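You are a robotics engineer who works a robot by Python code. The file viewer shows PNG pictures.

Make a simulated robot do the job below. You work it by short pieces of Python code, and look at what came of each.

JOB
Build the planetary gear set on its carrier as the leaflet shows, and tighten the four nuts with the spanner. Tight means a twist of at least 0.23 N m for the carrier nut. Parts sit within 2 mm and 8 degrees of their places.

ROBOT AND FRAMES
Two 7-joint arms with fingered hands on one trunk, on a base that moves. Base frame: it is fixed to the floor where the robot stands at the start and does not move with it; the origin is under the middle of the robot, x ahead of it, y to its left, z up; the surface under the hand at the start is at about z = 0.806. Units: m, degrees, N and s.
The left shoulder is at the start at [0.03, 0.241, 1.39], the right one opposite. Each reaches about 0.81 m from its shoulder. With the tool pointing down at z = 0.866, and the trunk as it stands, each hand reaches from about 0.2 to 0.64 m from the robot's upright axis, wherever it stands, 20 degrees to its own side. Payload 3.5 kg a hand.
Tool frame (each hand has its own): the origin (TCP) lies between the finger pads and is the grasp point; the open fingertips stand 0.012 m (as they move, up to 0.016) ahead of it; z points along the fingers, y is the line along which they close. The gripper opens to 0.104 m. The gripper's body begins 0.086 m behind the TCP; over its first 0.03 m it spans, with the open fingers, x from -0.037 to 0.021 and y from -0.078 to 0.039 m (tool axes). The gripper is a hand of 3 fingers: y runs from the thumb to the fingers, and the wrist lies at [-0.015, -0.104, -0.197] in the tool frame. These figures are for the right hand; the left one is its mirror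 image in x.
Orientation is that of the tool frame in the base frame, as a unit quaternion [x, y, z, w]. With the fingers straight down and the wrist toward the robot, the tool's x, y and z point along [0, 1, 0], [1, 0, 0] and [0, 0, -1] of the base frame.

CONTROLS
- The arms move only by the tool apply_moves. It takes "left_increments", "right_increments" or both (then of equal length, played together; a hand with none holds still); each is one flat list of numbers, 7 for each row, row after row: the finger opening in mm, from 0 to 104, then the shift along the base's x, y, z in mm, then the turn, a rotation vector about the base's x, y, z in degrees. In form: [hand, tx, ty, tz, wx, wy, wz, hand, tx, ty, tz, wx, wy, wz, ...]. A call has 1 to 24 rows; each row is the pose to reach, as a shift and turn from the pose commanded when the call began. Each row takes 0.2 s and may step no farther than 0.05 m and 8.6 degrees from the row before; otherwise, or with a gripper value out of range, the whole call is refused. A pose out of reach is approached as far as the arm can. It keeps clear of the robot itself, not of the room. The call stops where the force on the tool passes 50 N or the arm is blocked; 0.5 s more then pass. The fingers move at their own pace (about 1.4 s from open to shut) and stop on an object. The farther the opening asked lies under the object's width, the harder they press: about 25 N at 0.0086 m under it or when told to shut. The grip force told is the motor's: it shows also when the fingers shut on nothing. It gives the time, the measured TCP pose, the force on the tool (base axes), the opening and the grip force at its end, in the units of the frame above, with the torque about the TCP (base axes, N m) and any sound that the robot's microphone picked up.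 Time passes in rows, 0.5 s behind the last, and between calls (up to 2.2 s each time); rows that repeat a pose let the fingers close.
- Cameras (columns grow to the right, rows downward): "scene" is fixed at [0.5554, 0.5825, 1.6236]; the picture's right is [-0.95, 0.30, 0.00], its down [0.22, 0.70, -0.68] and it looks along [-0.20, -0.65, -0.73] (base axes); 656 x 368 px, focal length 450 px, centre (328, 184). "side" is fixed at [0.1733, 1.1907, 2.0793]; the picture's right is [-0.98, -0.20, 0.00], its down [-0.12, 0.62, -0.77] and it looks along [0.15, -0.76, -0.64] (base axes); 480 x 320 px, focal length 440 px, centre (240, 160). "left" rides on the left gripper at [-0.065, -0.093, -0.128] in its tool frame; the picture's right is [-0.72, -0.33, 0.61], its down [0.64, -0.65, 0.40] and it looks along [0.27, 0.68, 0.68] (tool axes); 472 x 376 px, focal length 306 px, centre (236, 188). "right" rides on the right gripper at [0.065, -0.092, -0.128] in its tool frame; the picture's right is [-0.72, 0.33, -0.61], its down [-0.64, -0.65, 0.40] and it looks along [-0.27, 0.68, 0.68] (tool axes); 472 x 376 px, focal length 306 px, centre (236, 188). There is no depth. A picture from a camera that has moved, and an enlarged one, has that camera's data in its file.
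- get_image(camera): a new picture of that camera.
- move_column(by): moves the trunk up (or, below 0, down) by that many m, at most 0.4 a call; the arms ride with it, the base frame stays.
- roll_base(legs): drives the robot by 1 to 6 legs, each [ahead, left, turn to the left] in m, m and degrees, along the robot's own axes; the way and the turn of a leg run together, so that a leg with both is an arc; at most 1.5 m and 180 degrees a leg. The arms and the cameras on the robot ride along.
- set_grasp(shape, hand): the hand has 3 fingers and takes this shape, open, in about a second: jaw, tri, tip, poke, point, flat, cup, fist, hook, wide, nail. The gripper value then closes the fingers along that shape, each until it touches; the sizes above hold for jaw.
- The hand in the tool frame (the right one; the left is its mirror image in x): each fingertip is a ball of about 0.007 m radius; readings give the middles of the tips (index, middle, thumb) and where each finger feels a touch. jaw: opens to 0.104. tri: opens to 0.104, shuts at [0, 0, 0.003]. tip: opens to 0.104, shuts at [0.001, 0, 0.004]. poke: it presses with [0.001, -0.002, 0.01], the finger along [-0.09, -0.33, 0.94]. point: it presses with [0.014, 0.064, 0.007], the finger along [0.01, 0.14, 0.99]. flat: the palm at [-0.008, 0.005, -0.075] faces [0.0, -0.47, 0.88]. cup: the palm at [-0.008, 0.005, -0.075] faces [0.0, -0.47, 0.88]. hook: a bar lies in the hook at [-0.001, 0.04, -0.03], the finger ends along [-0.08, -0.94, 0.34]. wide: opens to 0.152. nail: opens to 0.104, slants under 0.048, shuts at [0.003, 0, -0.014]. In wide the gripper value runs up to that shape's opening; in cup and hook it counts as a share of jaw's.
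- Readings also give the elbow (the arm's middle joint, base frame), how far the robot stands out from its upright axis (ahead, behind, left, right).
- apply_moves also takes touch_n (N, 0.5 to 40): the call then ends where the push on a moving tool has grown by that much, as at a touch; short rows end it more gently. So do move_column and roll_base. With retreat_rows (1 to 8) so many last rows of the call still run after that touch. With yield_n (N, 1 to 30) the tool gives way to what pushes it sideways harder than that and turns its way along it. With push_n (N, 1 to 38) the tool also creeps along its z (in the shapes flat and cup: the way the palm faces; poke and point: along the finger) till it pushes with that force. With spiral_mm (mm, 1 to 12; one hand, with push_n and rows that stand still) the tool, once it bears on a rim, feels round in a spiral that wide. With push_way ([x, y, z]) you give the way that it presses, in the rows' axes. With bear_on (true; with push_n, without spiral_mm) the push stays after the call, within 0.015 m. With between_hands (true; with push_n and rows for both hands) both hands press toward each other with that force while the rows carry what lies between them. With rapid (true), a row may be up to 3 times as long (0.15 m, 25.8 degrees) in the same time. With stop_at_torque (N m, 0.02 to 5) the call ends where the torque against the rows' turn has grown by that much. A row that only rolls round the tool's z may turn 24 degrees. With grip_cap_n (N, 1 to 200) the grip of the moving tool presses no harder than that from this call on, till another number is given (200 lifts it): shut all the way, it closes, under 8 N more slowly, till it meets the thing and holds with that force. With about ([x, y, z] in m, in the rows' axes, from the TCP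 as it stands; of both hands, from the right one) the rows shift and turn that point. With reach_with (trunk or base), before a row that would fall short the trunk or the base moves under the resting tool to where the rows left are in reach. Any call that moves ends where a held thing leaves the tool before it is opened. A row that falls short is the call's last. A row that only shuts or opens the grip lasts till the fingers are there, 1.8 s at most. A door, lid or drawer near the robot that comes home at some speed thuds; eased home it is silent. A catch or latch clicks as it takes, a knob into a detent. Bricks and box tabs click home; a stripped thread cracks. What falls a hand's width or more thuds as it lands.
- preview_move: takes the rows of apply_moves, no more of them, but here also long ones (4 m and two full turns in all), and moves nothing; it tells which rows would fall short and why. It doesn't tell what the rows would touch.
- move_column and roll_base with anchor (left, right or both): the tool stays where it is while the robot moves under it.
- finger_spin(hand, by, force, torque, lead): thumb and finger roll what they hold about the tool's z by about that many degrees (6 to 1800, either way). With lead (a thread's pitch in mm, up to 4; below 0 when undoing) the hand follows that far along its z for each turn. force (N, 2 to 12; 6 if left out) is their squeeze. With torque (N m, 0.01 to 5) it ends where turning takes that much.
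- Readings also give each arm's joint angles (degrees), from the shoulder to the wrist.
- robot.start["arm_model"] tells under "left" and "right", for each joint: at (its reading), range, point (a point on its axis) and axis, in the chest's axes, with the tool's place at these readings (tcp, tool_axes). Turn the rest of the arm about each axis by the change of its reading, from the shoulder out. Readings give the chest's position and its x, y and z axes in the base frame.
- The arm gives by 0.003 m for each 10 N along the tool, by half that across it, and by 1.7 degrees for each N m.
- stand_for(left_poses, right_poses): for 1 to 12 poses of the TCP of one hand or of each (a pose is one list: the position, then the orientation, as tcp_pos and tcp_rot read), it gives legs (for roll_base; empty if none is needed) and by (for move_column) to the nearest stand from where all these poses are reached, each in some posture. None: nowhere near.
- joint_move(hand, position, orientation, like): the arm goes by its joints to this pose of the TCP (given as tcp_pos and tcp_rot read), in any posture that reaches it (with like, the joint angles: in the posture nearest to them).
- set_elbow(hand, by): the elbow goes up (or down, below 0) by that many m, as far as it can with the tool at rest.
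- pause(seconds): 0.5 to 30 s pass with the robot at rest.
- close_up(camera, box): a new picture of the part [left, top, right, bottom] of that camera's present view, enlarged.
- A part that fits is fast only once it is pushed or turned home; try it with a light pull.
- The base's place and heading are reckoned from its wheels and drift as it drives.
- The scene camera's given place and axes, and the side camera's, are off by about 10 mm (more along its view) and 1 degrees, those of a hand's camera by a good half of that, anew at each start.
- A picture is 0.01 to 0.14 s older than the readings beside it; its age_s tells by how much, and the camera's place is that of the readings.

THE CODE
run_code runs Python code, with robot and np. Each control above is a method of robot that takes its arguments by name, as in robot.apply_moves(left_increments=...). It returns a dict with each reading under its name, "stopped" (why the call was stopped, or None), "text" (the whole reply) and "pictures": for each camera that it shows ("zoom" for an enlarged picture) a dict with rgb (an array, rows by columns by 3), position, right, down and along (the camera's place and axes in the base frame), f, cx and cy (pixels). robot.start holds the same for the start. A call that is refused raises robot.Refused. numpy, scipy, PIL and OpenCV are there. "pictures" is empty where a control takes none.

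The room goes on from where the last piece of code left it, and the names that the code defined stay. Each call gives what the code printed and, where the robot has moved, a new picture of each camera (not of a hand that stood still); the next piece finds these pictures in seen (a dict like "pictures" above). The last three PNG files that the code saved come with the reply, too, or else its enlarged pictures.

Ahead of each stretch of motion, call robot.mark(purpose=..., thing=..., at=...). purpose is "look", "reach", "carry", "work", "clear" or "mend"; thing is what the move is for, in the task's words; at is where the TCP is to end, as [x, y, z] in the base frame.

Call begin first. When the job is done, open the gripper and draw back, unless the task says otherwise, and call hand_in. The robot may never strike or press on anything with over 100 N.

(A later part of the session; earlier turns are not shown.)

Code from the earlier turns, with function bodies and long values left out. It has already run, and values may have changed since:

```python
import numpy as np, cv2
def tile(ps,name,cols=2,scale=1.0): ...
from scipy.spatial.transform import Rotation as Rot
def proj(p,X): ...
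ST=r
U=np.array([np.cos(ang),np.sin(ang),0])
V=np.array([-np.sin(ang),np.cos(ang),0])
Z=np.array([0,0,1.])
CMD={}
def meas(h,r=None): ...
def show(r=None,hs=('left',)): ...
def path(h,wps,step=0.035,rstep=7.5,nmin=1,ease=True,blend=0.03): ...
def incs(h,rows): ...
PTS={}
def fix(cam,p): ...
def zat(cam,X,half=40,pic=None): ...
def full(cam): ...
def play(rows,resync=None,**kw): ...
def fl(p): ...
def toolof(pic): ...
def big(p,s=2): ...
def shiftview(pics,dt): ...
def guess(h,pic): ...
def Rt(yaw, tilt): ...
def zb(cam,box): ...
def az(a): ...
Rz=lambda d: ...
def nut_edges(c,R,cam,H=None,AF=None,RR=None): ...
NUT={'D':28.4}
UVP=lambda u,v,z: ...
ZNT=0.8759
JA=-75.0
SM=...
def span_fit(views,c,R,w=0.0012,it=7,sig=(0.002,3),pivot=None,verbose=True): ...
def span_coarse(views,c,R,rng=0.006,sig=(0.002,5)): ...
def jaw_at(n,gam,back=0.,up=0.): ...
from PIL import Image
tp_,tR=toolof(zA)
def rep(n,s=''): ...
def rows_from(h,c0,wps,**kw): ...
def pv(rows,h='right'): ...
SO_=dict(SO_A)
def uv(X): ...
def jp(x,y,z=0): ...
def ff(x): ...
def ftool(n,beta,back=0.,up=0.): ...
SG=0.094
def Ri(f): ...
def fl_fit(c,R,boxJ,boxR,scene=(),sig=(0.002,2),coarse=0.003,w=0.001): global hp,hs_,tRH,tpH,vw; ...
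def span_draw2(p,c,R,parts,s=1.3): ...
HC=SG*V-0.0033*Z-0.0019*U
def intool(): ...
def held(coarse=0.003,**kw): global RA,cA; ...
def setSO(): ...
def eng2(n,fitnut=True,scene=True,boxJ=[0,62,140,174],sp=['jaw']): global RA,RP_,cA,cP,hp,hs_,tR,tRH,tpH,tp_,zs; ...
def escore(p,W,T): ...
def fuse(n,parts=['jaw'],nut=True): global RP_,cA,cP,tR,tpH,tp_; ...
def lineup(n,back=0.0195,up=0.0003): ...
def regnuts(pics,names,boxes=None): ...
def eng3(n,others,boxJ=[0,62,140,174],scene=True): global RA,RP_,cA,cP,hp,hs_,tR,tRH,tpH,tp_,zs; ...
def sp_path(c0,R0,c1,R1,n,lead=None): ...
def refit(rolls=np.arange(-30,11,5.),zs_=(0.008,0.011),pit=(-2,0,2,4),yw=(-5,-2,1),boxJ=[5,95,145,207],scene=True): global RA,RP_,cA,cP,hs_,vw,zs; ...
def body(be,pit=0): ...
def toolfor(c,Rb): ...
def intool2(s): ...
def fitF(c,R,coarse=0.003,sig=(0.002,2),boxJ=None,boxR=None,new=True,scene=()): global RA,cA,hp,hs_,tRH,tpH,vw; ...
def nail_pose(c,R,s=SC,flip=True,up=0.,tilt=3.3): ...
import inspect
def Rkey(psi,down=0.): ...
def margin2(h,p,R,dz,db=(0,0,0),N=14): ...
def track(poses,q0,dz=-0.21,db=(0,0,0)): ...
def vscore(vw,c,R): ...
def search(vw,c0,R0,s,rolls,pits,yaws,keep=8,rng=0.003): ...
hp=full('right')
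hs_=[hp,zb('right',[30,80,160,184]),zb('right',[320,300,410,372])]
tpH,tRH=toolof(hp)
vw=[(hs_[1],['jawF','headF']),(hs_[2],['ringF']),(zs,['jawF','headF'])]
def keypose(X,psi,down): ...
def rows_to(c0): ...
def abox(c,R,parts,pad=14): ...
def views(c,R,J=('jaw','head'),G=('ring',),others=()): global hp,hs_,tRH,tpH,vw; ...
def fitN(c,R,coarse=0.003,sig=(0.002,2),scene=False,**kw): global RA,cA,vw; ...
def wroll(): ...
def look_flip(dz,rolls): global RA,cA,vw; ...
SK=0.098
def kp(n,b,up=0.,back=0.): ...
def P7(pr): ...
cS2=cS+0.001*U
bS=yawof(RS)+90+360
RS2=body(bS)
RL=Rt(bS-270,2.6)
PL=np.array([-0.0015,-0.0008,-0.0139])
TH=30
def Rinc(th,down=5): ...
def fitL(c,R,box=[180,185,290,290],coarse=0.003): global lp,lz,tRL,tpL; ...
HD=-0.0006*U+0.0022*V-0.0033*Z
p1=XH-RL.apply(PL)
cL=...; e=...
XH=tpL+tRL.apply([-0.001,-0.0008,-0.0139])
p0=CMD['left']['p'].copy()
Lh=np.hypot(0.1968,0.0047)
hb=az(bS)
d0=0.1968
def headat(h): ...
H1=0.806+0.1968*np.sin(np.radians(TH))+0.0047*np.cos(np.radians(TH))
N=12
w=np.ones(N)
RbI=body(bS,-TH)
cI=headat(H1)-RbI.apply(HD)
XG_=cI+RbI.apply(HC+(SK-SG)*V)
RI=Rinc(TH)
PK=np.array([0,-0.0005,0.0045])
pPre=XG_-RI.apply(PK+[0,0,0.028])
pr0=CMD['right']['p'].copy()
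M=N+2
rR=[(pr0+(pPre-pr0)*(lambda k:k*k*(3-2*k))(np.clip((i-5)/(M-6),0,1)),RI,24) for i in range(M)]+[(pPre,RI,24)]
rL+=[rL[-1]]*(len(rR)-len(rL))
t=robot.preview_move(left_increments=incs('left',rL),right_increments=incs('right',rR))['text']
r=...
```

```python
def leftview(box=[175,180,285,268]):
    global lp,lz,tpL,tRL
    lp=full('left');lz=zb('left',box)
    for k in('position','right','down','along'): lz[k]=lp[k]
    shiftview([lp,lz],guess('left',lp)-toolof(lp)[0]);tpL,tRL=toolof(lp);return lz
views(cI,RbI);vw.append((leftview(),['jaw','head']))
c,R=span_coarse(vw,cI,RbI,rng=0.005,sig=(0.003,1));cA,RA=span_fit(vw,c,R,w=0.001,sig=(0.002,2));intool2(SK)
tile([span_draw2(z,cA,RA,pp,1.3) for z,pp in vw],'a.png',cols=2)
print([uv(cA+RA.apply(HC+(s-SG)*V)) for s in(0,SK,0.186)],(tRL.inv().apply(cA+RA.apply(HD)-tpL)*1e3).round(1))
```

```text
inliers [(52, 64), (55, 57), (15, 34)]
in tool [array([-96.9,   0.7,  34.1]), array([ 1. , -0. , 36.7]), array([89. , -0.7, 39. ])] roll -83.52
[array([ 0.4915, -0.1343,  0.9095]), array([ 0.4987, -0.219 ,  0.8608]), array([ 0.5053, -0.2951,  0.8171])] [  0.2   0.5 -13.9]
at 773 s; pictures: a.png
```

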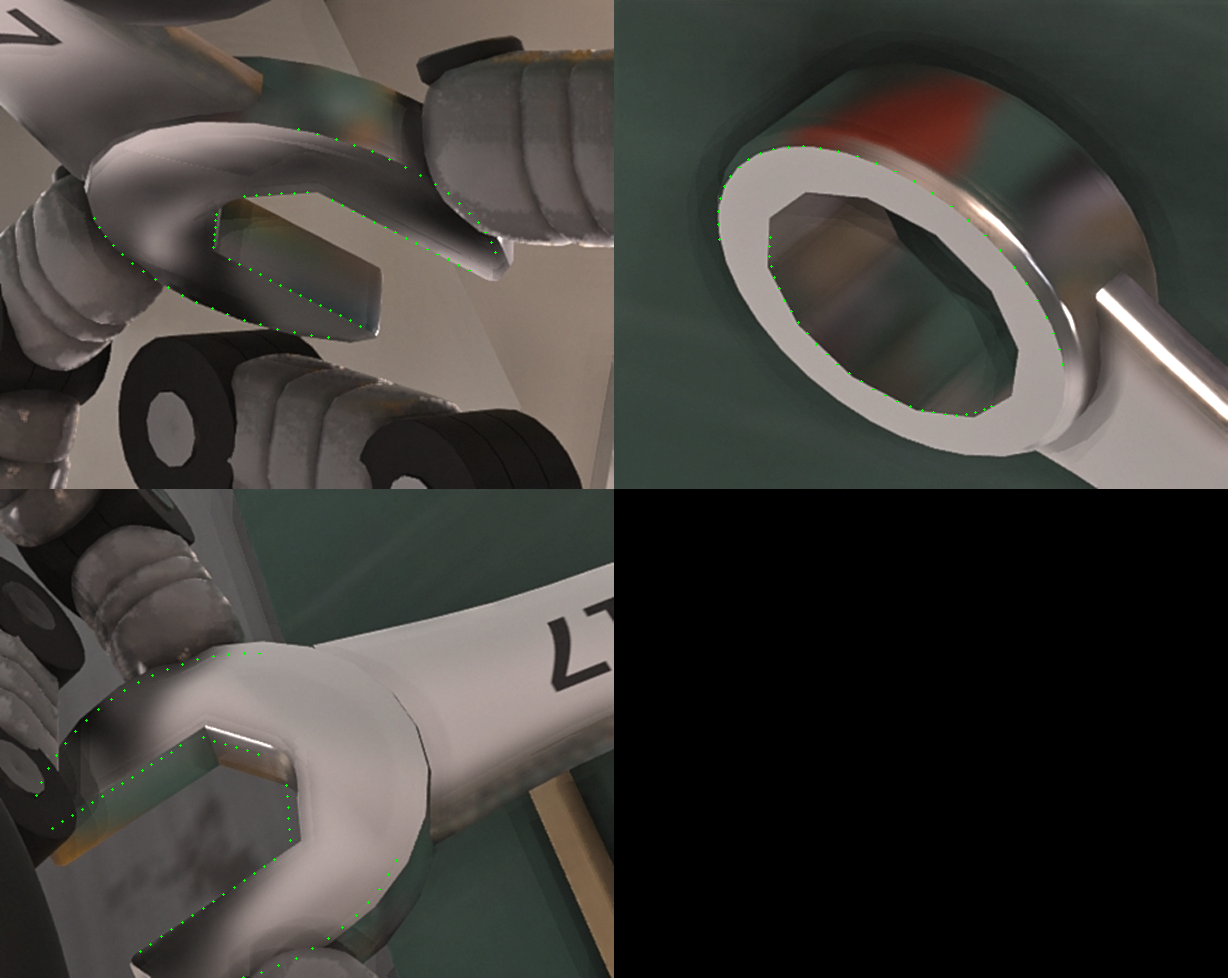

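```python
CMD['right'].update(p=tpH.copy(),R=tRH)
RK=RA*Rkey(180,11);XG_=cA+RA.apply(HC+(SK-SG)*V);PK=np.array([0,0.001,0.001]);pK=XG_-RK.apply(PK)
c0,R0=cA.copy(),RA
robot.mark(purpose='reach',thing='spanner handle',at=fl(pK))
rows=path('right',[(pK-RK.apply([0,0,0.015]),RK,20),(pK,RK,17)],step=0.009,blend=0.008);rows+=[rows[-1]]
print(len(rows),pv(rows))
r=play({'right':rows},touch_n=3);show(r,('right',))
fitN(c0,R0);e=intool2(SK)
c=zb('left',[330,110,472,290]);Image.fromarray(big(c,1.4)).save('c.png')
```

```text
7 every row is in reach
right fingertips at the last pose, as now bent (base frame): [[0.358, -0.44, 0.84], [0.364, -0.425, 0.849], [0.359, -0.452, 0.878]]
t 775.0 stopped: None
  right [ 0.3573 -0.4419  0.8614] tilt/yaw [-39.77  80.2  124.9 ] cmd-meas mm [-0.3  0.9  0.4] F [0.4, -0.3, 0.6] T [-0.02, -0.02, -0.01] open 0.0175 grip 0.0
   tips [[0.0095, 0.0155, 0.0044], [-0.0091, 0.0156, 0.0047], [0.0004, -0.0171, 0.0033]] q [57.4, 67.1, -86.3, 124.8, 9.7, -33.7, -78.9]
   | left_touch: [[-0.0012, 0.0193, -0.0146], -, [-0.0014, -0.0201, -0.0148]]
   | right joints allow a turn about the tool's z of: [220.0, -140.0]
  inliers [(48, 57), (54, 57)]
in tool [array([-98. ,   0.8,   1.1]), array([0. , 0.9, 1.1]), array([88. ,  0.9,  1.1])] roll -78.72
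at 775 s; pictures: scene, right, side, a.png, c.png
```

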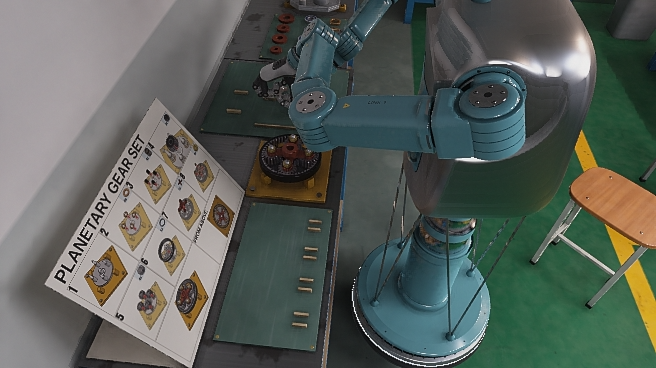

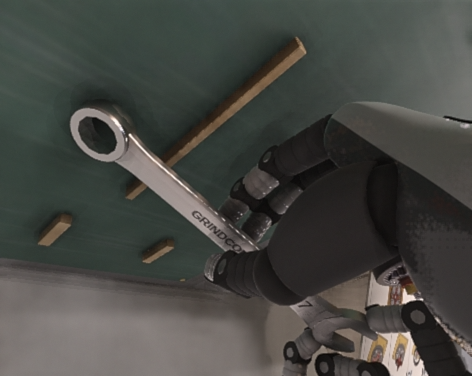

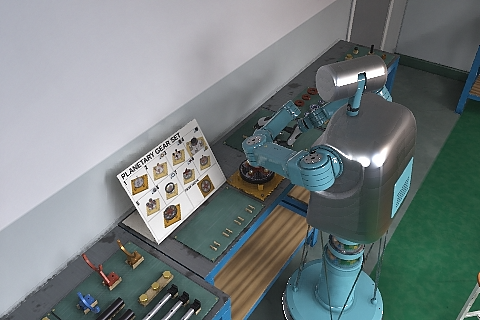

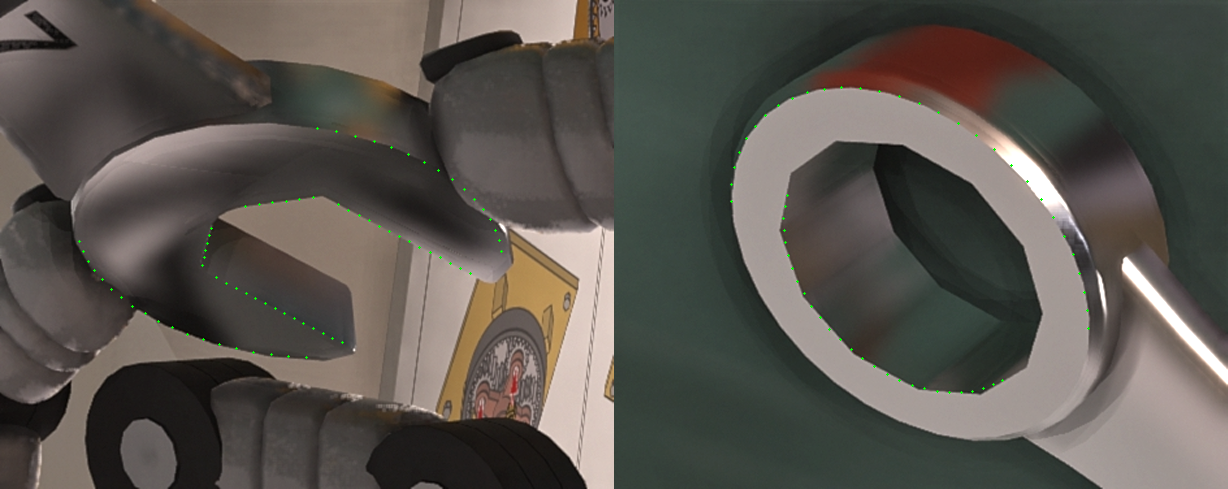

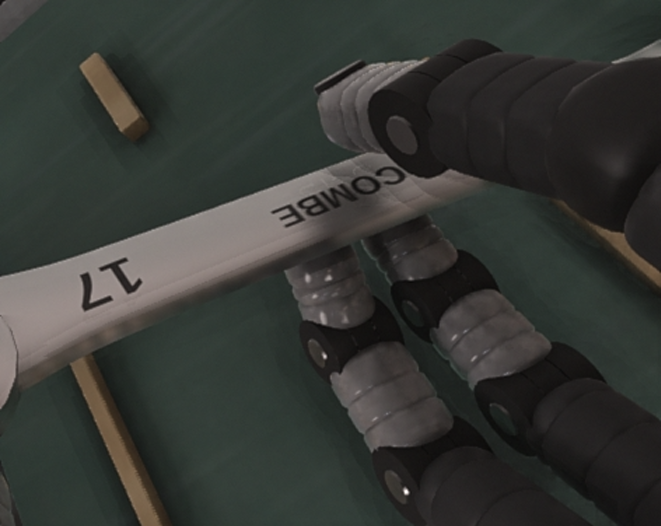

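```python
c0,R0=cA.copy(),RA
p,R=CMD['right']['p'].copy(),CMD['right']['R']
r=play({'right':[(p,R,0)]*4},grip_cap_n=10);show(r,('right','left'))
fitN(c0,R0,sig=(0.002,4));e=intool2(SK)
c=zb('left',[330,110,472,290]);Image.fromarray(big(c,1.4)).save('c.png')
```

```text
t 777.0 stopped: None
  right [ 0.3573 -0.442   0.8615] tilt/yaw [-40.41  80.29 124.35] cmd-meas mm [-0.3  1.   0.3] F [0.2, -0.5, 0.3] T [0.02, -0.03, -0.01] open 0.0 grip 10.2
   tips [[0.0102, 0.0075, 0.0036], [-0.0091, 0.0083, 0.0025], [-0.0001, -0.0081, 0.0022]] q [57.4, 67.2, -86.2, 124.8, 9.7, -33.6, -78.8]
  left [ 0.3835 -0.3613  0.8941] tilt/yaw [-1.27 -2.53  2.9 ] cmd-meas mm [0.6 0.6 0.5] F [-0.9, 1.2, -1.2] T [0.01, 0.03, 0.0] open 0.0336 grip 6.3
   tips [[-0.002, 0.024, -0.0141], [0.0091, -0.0037, -0.0569], [-0.0008, -0.025, -0.0145]] q [78.4, -11.5, -86.8, 79.0, 29.4, -93.8, 89.8]
   | left_mean force: [-0.02, 0.16, -0.87]
   | left_touch: [[-0.0012, 0.0195, -0.0134], -, [-0.0006, -0.02, -0.0156]]
   | right_mean force: [0.13, -0.24, 0.24]
   | right_touch: [[0.0103, 0.0037, 0.0024], [-0.0089, 0.0032, 0.0018], [0.0003, -0.0036, 0.0047]]
   | right joints allow a turn about the tool's z of: [220.0, -140.0]
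  inliers [(47, 59), (51, 57)]
in tool [array([-97.9,   1.7,   0.5]), array([0.1, 1.5, 0.6]), array([88.1,  1.4,  0.7])] roll -79.42
at 777 s; pictures: scene, right, side, a.png, c.png
```

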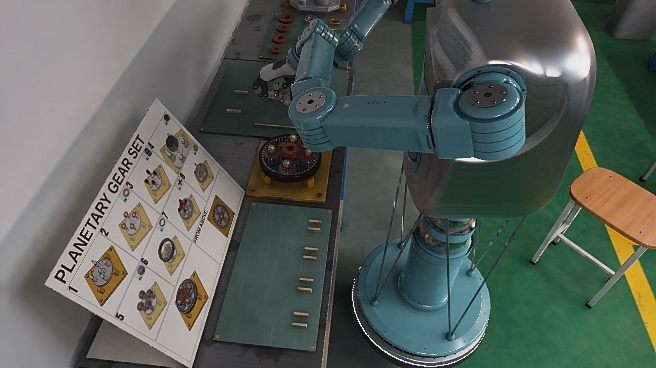

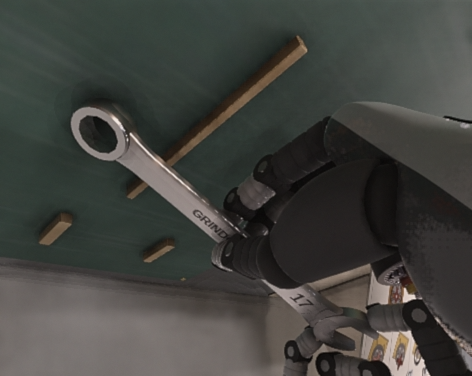

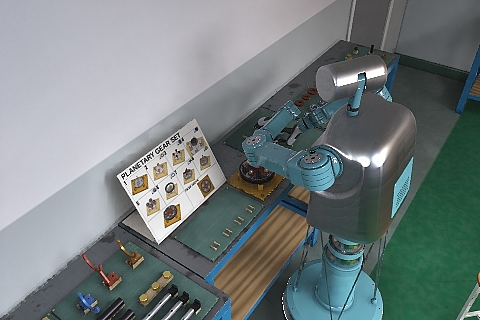

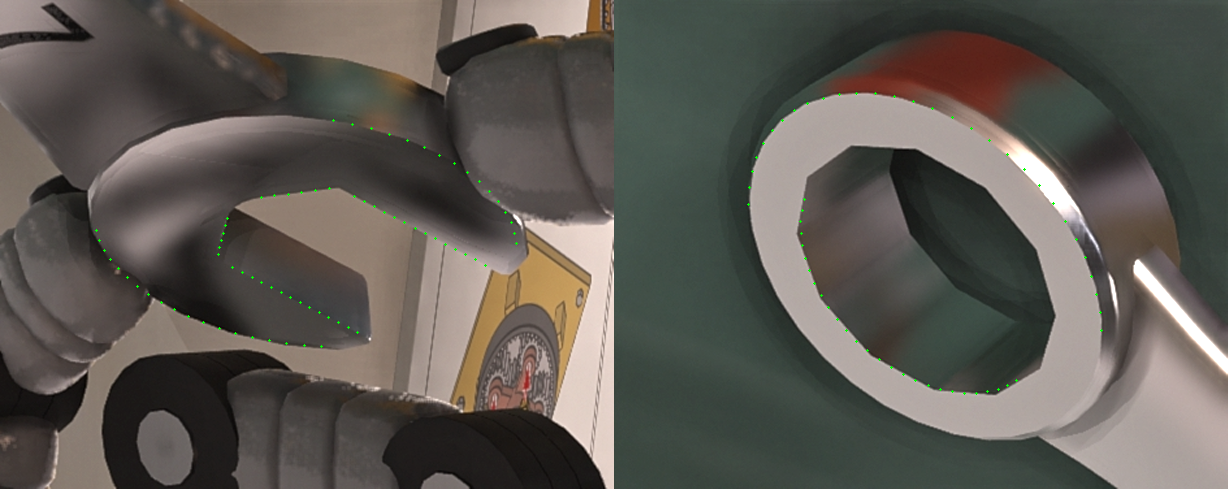

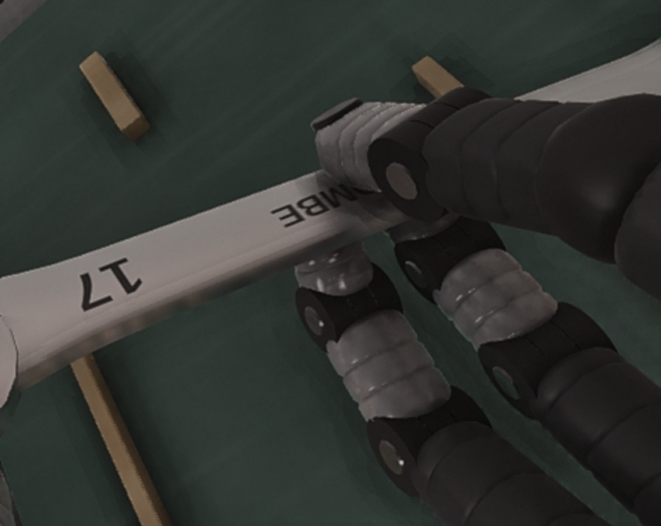

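```python
setSO();CMD['right'].update(p=tpH.copy(),R=tRH,g=0)
pl=CMD['left']['p'].copy()
rowsL=[(pl,RL,54),(pl,RL,54)]+rows_from('left',(pl,RL,54),[(pl+[0,0,0.022]+0.012*V,RL,54),(UVP(0.46,0.03,0.95),Rt(-15,2),54),(UVP(0.36,0.33,0.935),Rt(-40,0),54)],step=0.035,blend=0.03)
def sp_way(c0,R0,wps,step=0.02,rstep=5,blend=0.02):
    """smooth rows through spanner poses (jaw place, body rotation)"""
    rr=rows_from('right',(c0,R0,0),[(c,R,0) for c,R in wps],step=step,rstep=rstep,blend=blend)
    return [toolfor(c,R)+(0,) for c,R,_ in rr]
GAM=178.5
wps=[(cA+[0,0,-0.002],body(275,-18)),(UVP(0.487,-0.105,0.895),body(295,-3)),(UVP(0.468,-0.045,0.885),body(330,0)),(jaw_at('D',GAM,0.026,0.003),body(343.5,0))]
rowsR=sp_way(cA,RA,wps,rstep=5.5);print(len(rowsL),len(rowsR))
for p,R,_ in rowsR[::2]:
    c=p+R.apply(SO_['o']);Rb=R*SO_['R'];print(uv(c),uv(c+Rb.apply(HC+(0.195-SG)*V)),uv(p+R.apply([-0.009,0.047,-0.032])))
print(pv(rowsL,'left')); print(pv(rowsR))
```

```text
18 17
[ 0.4893 -0.1369  0.9116] [ 0.5057 -0.3083  0.8198] [ 0.4572 -0.1993  0.8328]
[ 0.489  -0.1325  0.9082] [ 0.5161 -0.316   0.8478] [ 0.4612 -0.2095  0.8416]
[ 0.4881 -0.1195  0.9018] [ 0.5429 -0.3031  0.8653] [ 0.4738 -0.2071  0.8448]
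[ 0.4858 -0.1039  0.8959] [ 0.5712 -0.2783  0.8773] [ 0.4881 -0.1972  0.8468]
[ 0.481  -0.0859  0.8918] [ 0.5974 -0.2421  0.881 ] [ 0.5015 -0.1788  0.8462]
[ 0.4751 -0.0674  0.8887] [ 0.6189 -0.1989  0.8811] [ 0.5132 -0.1552  0.8445]
[ 0.4687 -0.0489  0.8853] [ 0.6347 -0.1512  0.8808] [ 0.5232 -0.1285  0.8427]
[ 0.4598 -0.031   0.8805] [ 0.6421 -0.1003  0.8771] [ 0.5285 -0.0992  0.8384]
[ 0.4551 -0.0231  0.8779] [ 0.6427 -0.0767  0.8746] [ 0.5294 -0.0852  0.8359]
every row is in reach
left fingertips at the last pose, as now bent (base frame): [[0.462, 0.094, 0.948], [0.46, 0.124, 0.992], [0.442, 0.139, 0.949]]
right hand would fall short: row 9 (row 9: the arm would meet the other arm; short by 0.014 m and 5.0 degrees; the last pose is in reach with the trunk moved by -0.05 m; with reach_with the robot looks for a place from which the rows are in reach)
right fingertips at the last pose, as now bent (base frame): [[0.482, -0.31, 0.868], [0.467, -0.298, 0.867], [0.476, -0.302, 0.883]]
at 777 s; pictures: scene, side
```

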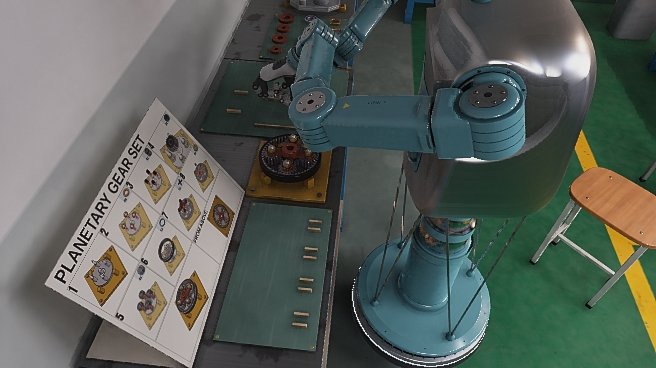

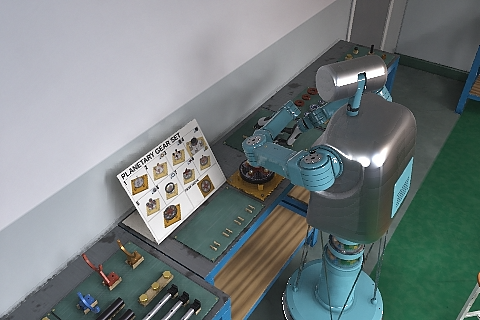

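```python
robot.mark(purpose='clear',thing='spanner head (left hand)',at=fl(rowsL[-1][0]))
r=play({'left':rowsL[:10]},grip_cap_n=200);show(r,('right',))
def heldK(coarse=0.003,sig=(0.002,4),**kw):
    pm,Rm=meas('right');fitN(pm+Rm.apply(SO_['o']),Rm*SO_['R'],coarse=coarse,sig=sig,**kw);return intool2(SK)
e=heldK()
if abs(e[2]-0.6)<1.5 and r['right_finger_force']>8:
    n=len(rowsR)+2;rR=rowsR+[rowsR[-1]]*2;rL=rowsL[10:]+[rowsL[-1]]*(n-len(rowsL[10:]))
    t=robot.preview_move(left_increments=incs('left',rL),right_increments=incs('right',rR))['text'];print(t)
    print(ST['right_finger_force'])
```

```text
t 780.3 stopped: None
  right [ 0.3562 -0.4409  0.8608] tilt/yaw [-39.48  80.3  125.3 ] cmd-meas mm [ 0.4 -1.1  1.2] F [1.3, -0.2, 0.2] T [-0.01, -0.02, -0.01] open 0.0002 grip 9.7
   tips [[0.0102, 0.0075, 0.0036], [-0.0092, 0.0087, 0.0038], [-0.0001, -0.0081, 0.0022]] q [57.3, 67.1, -86.3, 124.8, 9.6, -33.6, -78.8]
   | right_touch: [[0.0091, 0.0024, 0.0028], [-0.0099, 0.004, 0.0032], [0.0012, -0.0017, 0.0038]]
   | left joints allow a turn about the tool's z of: [230.0, -100.0]
  inliers [(8, 13), (45, 52)]
in tool [array([-98.4,   4.3,   5.2]), array([-0.8, -2.8, -0.9]), array([86.8, -9.1, -6.4])] roll -80.25
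at 780 s; pictures: scene, left, side, a.png
```

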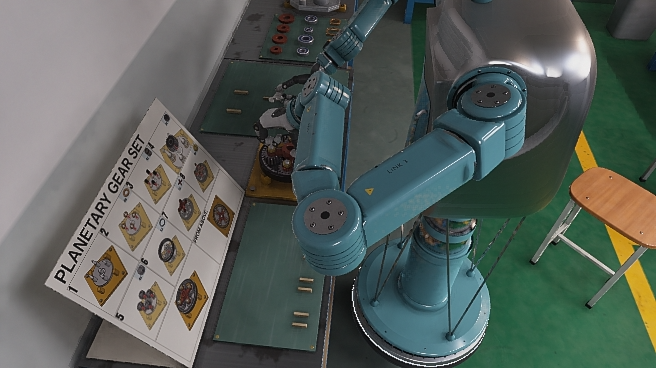

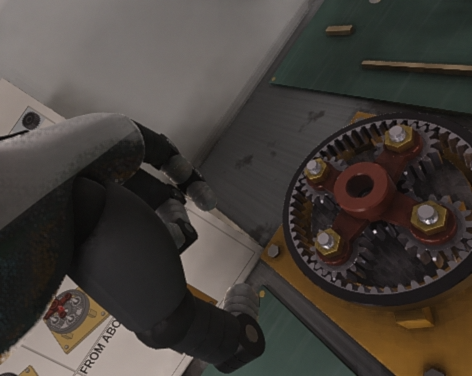

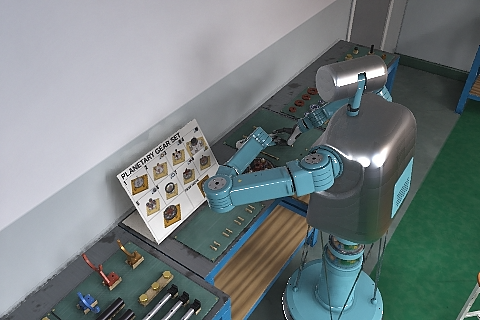

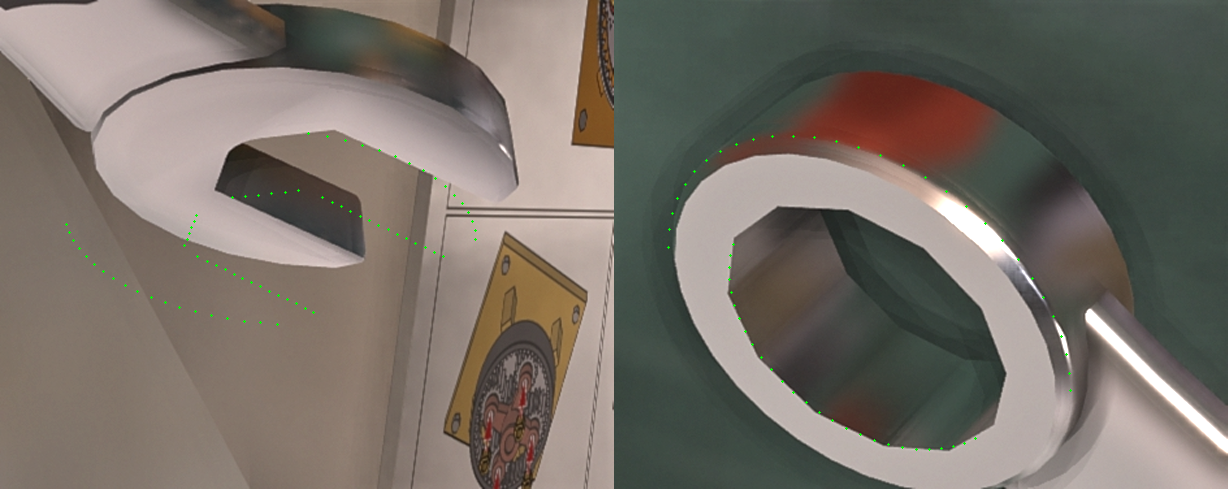

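```python
pm,Rm=tpH,tRH;c0,R0=pm+Rm.apply(SO_['o']),Rm*SO_['R']
cA,RA=search(vw,c0,R0,SK,(-8,-4,0,4),np.arange(0,8,1.),(-2,-1,0,1,2));intool2(SK)
tile([span_draw2(z,cA,RA,pp,1.3) for z,pp in vw],'a.png',cols=2)
print([uv(cA+RA.apply(HC+(s-SG)*V)) for s in(0,SK,0.186)],uv(meas('left')[0]),ST['left_joint angles'])
```

```text
score 6.64
in tool [array([-97.6,   9.5,   1.5]), array([0.1, 1.7, 0.6]), array([87.8, -5.4, -0.2])] roll -82.23
[array([ 0.4897, -0.1306,  0.9007]), array([ 0.4973, -0.219 ,  0.8589]), array([ 0.5042, -0.2983,  0.8215])] [0.4357 0.1029 0.9455] [82.1, 44.8, -81.7, 134.3, 43.2, -80.1, 68.0]
at 780 s; pictures: a.png
```

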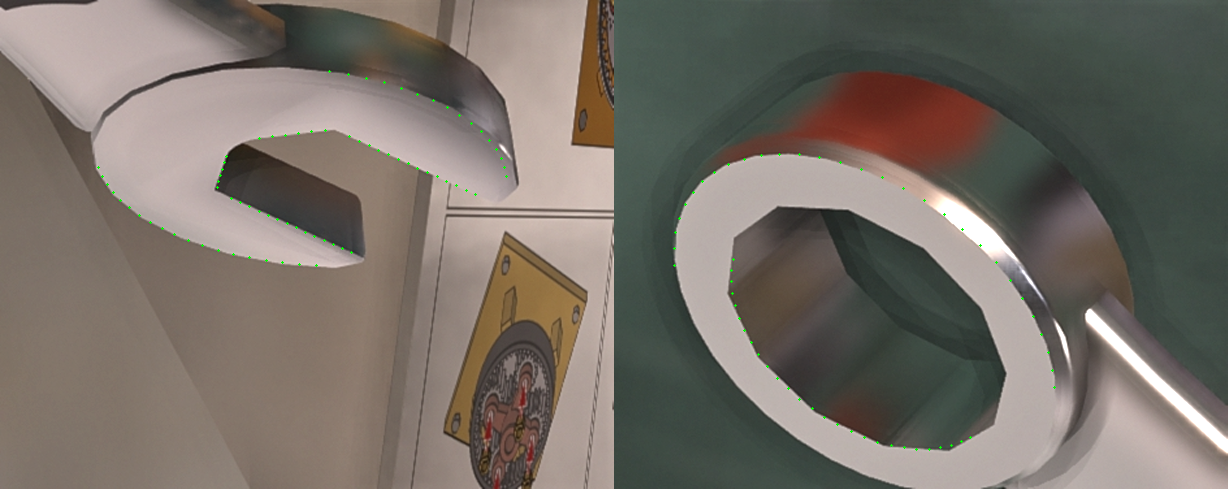

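```python
setSO();CMD['right'].update(p=tpH.copy(),R=tRH,g=0)
wps=[(cA+[0,0,0.003],body(276,-15)),(UVP(0.487,-0.105,0.897),body(295,-3)),(UVP(0.468,-0.045,0.888),body(330,0)),(jaw_at('D',GAM,0.027,0.005),body(343.5,0))]
rowsR=sp_way(cA,RA,wps,rstep=5.5);rR=rowsR+[rowsR[-1]]*3
chk=[rR[4],rR[8],rR[12],rR[-1]]+[toolfor(jaw_at('D',b-165),body(b))+(0,) for b in(343.5,330,315,295)]+[toolfor(jaw_at('B',b-165,k,u),body(b))+(0,) for b,k,u in((323.4,0.027,0.02),(323.4,0,0),(300,0,0),(276,0,0))]
t=pv(rR);print(t);print(pv(chk))
if t.startswith('every row'):
    robot.mark(purpose='carry',thing='spanner onto carrier nut D',at=fl(toolfor(jaw_at('D',GAM),body(343.5))[0]))
    r=play({'right':rR},touch_n=None) if False else play({'right':rR});show(r,('right',))
    pm,Rm=meas('right');c0,R0=pm+Rm.apply(SO_['o']),Rm*SO_['R'];views(c0,R0)
    cA,RA=search(vw,c0,R0,SK,(-6,-3,0,3),np.arange(-2,5,1.),(-2,-1,0,1,2));intool2(SK);cP,RP_=cA,RA;rep('D')
    tile([span_draw2(z,cA,RA,pp,1.3) for z,pp in vw],'a.png',cols=2)
    Image.fromarray(big(zat('left',PTS['D']+0.012*U,60),1.6)).save('b.png')
```

```text
every row is in reach
right fingertips at the last pose, as now bent (base frame): [[0.484, -0.311, 0.871], [0.469, -0.299, 0.87], [0.478, -0.304, 0.886]]
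every row is in reach
right fingertips at the last pose, as now bent (base frame): [[0.405, -0.314, 0.866], [0.411, -0.296, 0.865], [0.409, -0.306, 0.881]]
t 784.6 stopped: None
  right [ 0.4747 -0.3063  0.8794] tilt/yaw [ 67.22  69.47 -61.38] cmd-meas mm [-0.7 -0.6 -1.1] F [0.1, 1.0, -1.1] T [-0.02, 0.01, 0.0] open 0.0002 grip 10.0
   tips [[0.0081, 0.0068, 0.0042], [-0.0079, 0.0071, 0.0029], [-0.0001, -0.0081, 0.0022]] q [111.5, 24.3, -146.3, 89.6, 22.3, 19.2, -107.3]
   | left_mean force: [-0.33, -0.11, -0.19]
   | right_mean force: [0.11, 0.05, -1.53]
   | right_touch: [[0.0078, 0.0022, 0.0032], [-0.0092, 0.0046, 0.0037], [0.0, -0.0017, 0.0031]]
   | right joints allow a turn about the tool's z of: [80.0, -190.0]
score 6.63
in tool [array([-98.1,   9. ,   0.8]), array([-0.3,  1.6,  0.7]), array([87.4, -5. ,  0.5])] roll -82.74
 jaw az -181.26 (want -181.50) along -27.12 lat 0.57 up 8.40 | nose down -0.58 roll -0.37
at 785 s; pictures: scene, right, side, a.png, b.png
```

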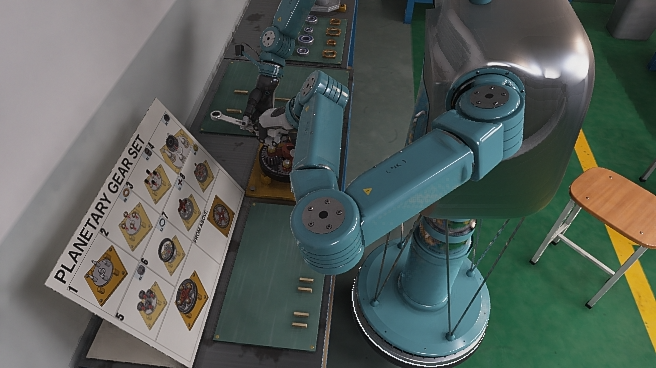

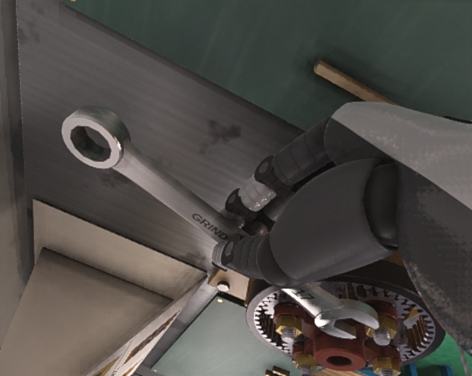

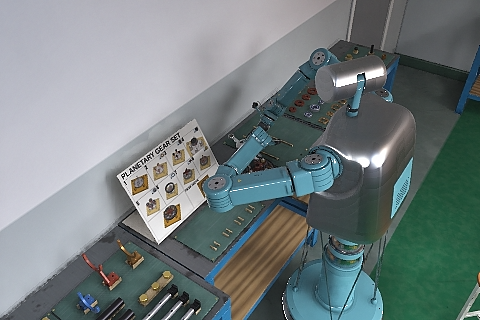

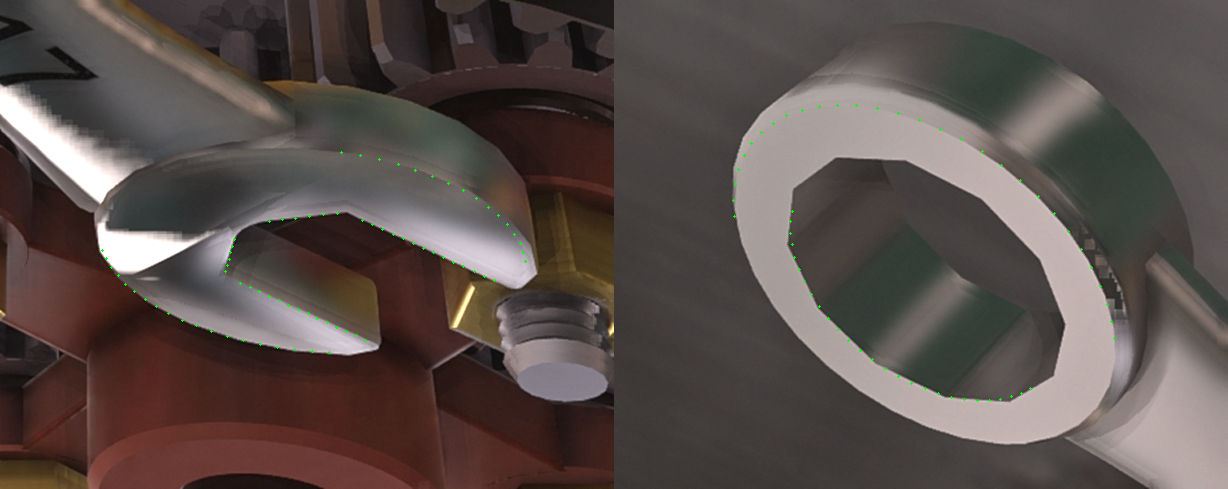

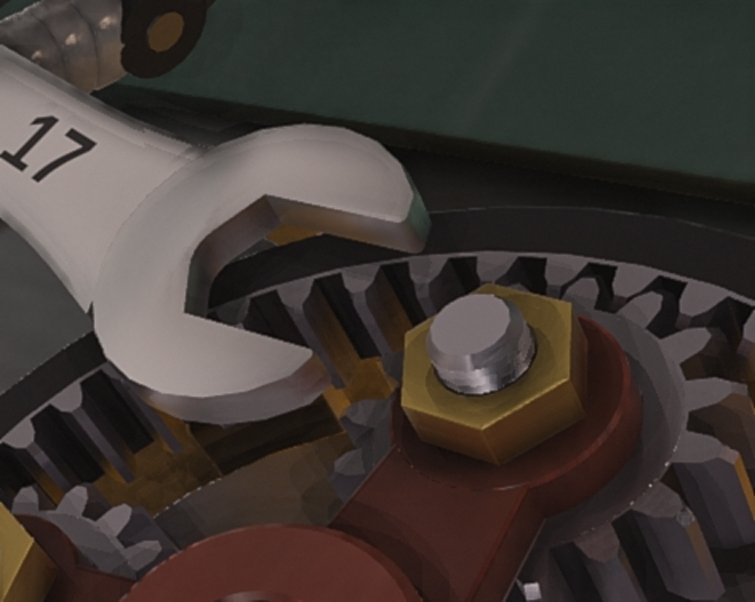

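```python
src=inspect.getsource(regnuts).replace("def regnuts(pics,names,boxes=None):","def regn(cam,pics,names,quiet=False):").replace("'right',pics","cam,pics").replace("zb('right',","zb(cam,").replace("fix('right',z)","fix(cam,z)")
exec(src)
lp=full('left');lp0=np.array(lp['position']);shiftview([lp],guess('left',lp)-toolof(lp)[0])
zzL=regn('left',[lp],['D','B','C']);LPOSE={k:np.array(lp[k]) for k in('position','right','down','along')}
ims=[]
for n,z in zzL.items():
    q=fix('left',z);XN=np.r_[PTS[n][:2],ZNT];P,T,K=nut_edges(XN,Rz(NUT[n]),q['position']);m=np.isin(K,(0,1,2,3));im=np.clip(big(z,1.2)*1.5,0,255).astype(np.uint8).copy()
    for x in proj(q,XN+Rz(NUT[n]).apply(P[m])): cv2.circle(im,(int(x[0]*1.2),int(x[1]*1.2)),1,(0,255,0),-1)
    ims.append(im)
def lview(X,half=45):
    q=fix('left',dict(lp,**LPOSE));u,v=proj(q,X)[0];hv=half*376/472;u=np.clip(u,half,472-half);v=np.clip(v,hv,376-hv)
    z=zb('left',[int(round(u-half)),int(round(v-hv)),int(round(u+half)),int(round(v+hv))]);z.update(LPOSE);return z
zl=lview(cA+RA.apply(0.003*V));ims.append(span_draw2(zl,cA,RA,['jawF','headF'],1.2))
tile(ims,'a.png',cols=2)
```

```text
shift [-0.05 -0.4  -1.91] [np.float64(28.6), np.float64(8.2), np.float64(20.0)]
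  shift [ 0. -0. -0.] [np.float64(28.6), np.float64(8.2), np.float64(20.0)]
at 785 s; pictures: a.png
```

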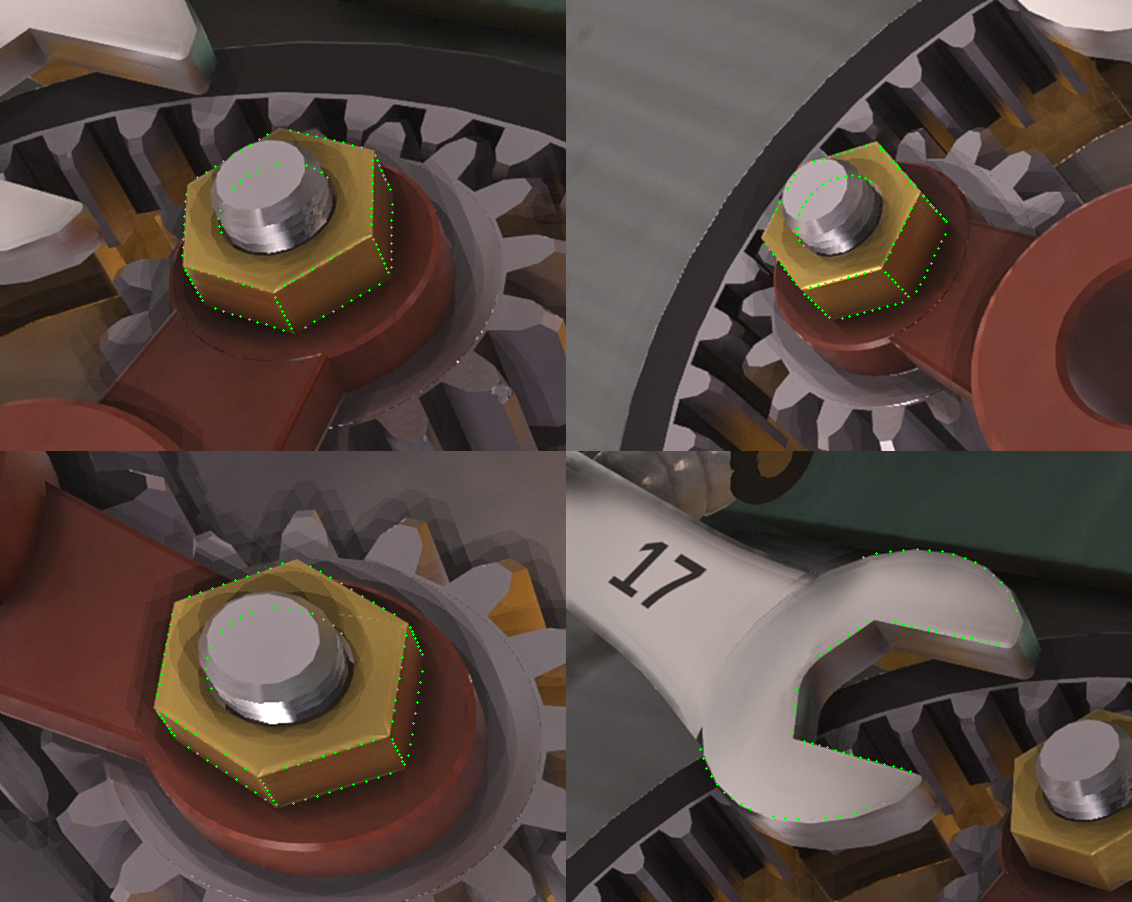

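```python
def engK(n,others,pred=None,rng=0.003,wide=False):
    global cA,RA,cP,RP_,tp_,tR,vw,zl
    pm,Rm=meas('right');c0,R0=pred or (pm+Rm.apply(SO_['o']),Rm*SO_['R'])
    views(c0,R0);t0=tpH.copy()
    if wide: c,R=search(vw,c0,R0,SK,(-4,0,4),np.arange(-3,4,1.),(-2,0,2))
    else:
        c,R=span_coarse(vw,c0,R0,rng=rng,sig=(0.002,0.7));c,R=span_fit(vw,c,R,w=0.001,sig=(0.002,3))
    cA,RA=c,R;intool2(SK);setSO()
    zz=regn('right',hs_,others) if others else {}
    d=toolof(hp)[0]-t0;globals().update(tpH=t0+d);c=c+d
    zl=lview(c+R.apply(0.003*V));v2=vw+[(zl,['jawF','headF'])]
    cP,RP_=c,R;rep(n,'right ')
    q=fix('left',zl);P=np.array([a for k in('jawF','headF') for a,b in SM[k]]);T=np.array([b for k in('jawF','headF') for a,b in SM[k]]);g=np.arange(-0.003,0.0031,0.00015)
    s,a,b=max((escore(zl,c+a*q['right']+b*q['down']+R.apply(P),R.apply(T)),a,b) for a in g for b in g)
    cl=c+a*q['right']+b*q['down'];r1=cl-q['position'];r1/=np.linalg.norm(r1);r2=c-fix('right',hp)['position'];r2/=np.linalg.norm(r2)
    M1=np.eye(3)-np.outer(r1,r1);M2=(np.eye(3)-np.outer(r2,r2))*(0.5 if others else 0.15)
    cP=np.linalg.solve(M1+M2,M1@cl+M2@c);print('  left offset mm',round(a*1e3,2),round(b*1e3,2),'score',round(s,2));rep(n,'both  ')
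    tp_,tR=tpH+cP-c,tRH;cA=c
    ims=[span_draw2(vw[0][0],c,R,vw[0][1],1.3),span_draw2(zl,cP,R,['jawF','headF'],1.3)]
    for m,z in zz.items():
        q=fix('right',z);XN=np.r_[PTS[m][:2],ZNT];P,T,K=nut_edges(XN,Rz(NUT[m]),q['position']);k=np.isin(K,(0,1,2,3));im=np.clip(big(z,1.3)*1.5,0,255).astype(np.uint8).copy()
        for x in proj(q,XN+Rz(NUT[m]).apply(P[k])): cv2.circle(im,(int(x[0]*1.3),int(x[1]*1.3)),1,(0,255,0),-1)
        ims.append(im)
    tile(ims,'a.png',cols=2)
engK('D',['B','D'])
```

```text
inliers [(57, 68), (42, 47)]
in tool [array([-98.1,   8.9,   0.7]), array([-0.3,  1.6,  0.6]), array([87.4, -5.1,  0.5])] roll -82.75
  shift [ 0.6  -0.32 -1.99] [np.float64(8.1), np.float64(28.3)]
  shift [ 0.01 -0.02  0.01] [np.float64(8.2), np.float64(28.3)]
right  jaw az -181.26 (want -181.50) along -27.89 lat 0.80 up 6.50 | nose down -0.58 roll -0.38
  left offset mm -0.0 -0.6 score 3.78
both   jaw az -181.26 (want -181.50) along -28.17 lat 1.26 up 6.75 | nose down -0.58 roll -0.38
at 785 s; pictures: a.png
```

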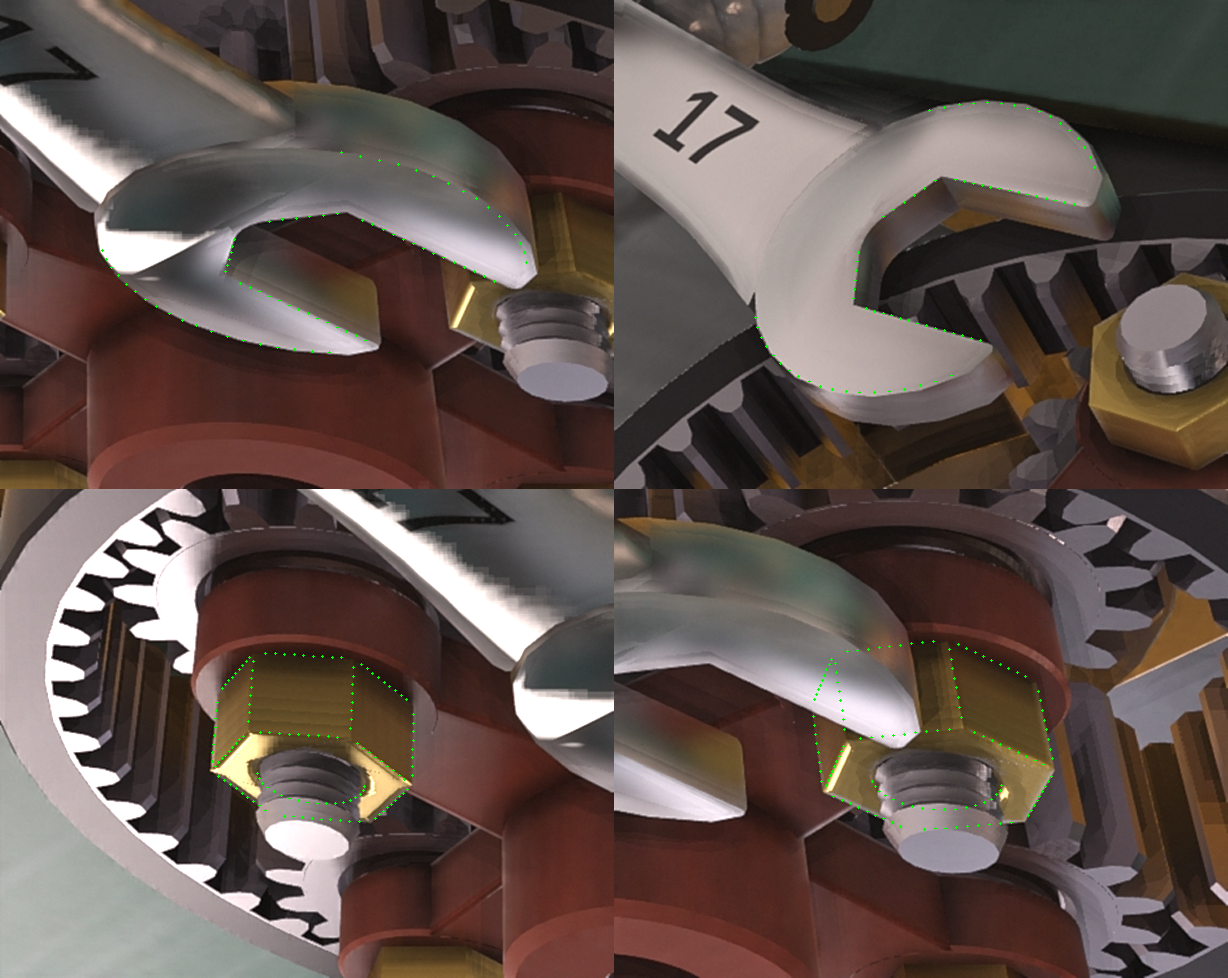

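```python
def moveK(n,back,up,N=4,hold=2,**kw):
    """take the jaw from where it was measured to (back, up) before nut n"""
    dp=jaw_at(n,GAM,back,up)-cP;Q=Rz(GAM-JA)*RP_.inv();pm,Rm=tpH,tRH
    p0,R0=CMD['right']['p'].copy(),CMD['right']['R'];cj=p0+R0.apply(SO_['o']);rv=Q.as_rotvec();rows=[]
    w=np.ones(N);w[0]=0.6;w[-1]=0.5
    for f in np.cumsum(w)/w.sum():
        R=Rot.from_rotvec(rv*f)*R0;rows.append((cj+dp*f-R.apply(SO_['o']),R,0))
    r=play({'right':rows+[rows[-1]]*hold},**kw);show(r,('right',));return r
r=moveK('D',0.0215,0.0014);F0=np.array(r['right_mean force'])
engK('D',['B','D'])
```

```text
t 785.9 stopped: None
  right [ 0.4693 -0.3027  0.874 ] tilt/yaw [ 69.31  69.35 -59.49] cmd-meas mm [-1.  -0.6 -0.2] F [0.2, -0.3, -0.7] T [-0.02, -0.02, -0.02] open 0.0012 grip 9.9
   tips [[0.0089, 0.0072, 0.0042], [-0.0079, 0.0071, 0.0029], [-0.0001, -0.0081, 0.0022]] q [108.9, 26.2, -143.6, 90.4, 18.8, 17.2, -106.5]
   | left_mean force: [-0.35, -0.3, -0.29]
   | right_mean force: [-0.54, 0.09, -1.35]
   | right_touch: [[0.0089, 0.0018, 0.0031], [-0.0083, 0.0035, 0.0026], [0.0012, -0.0031, 0.003]]
   | right joints allow a turn about the tool's z of: [80.0, -190.0]
  inliers [(57, 63), (45, 48)]
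in tool [array([-97.9,  10.1,   2. ]), array([-0.3,  1.5,  0.4]), array([87.4, -6.2, -1. ])] roll -82.91
  shift [ 0.07 -0.15 -0.03] [np.float64(8.0), np.float64(28.7)]
  shift [-0.    0.05 -0.03] [np.float64(8.0), np.float64(28.6)]
right  jaw az -182.05 (want -181.50) along -21.02 lat -2.04 up 0.41 | nose down 0.72 roll -0.25
  left offset mm -0.0 -0.75 score 3.74
both   jaw az -182.05 (want -181.50) along -21.36 lat -1.47 up 0.72 | nose down 0.72 roll -0.25
at 786 s; pictures: scene, right, side, a.png
```

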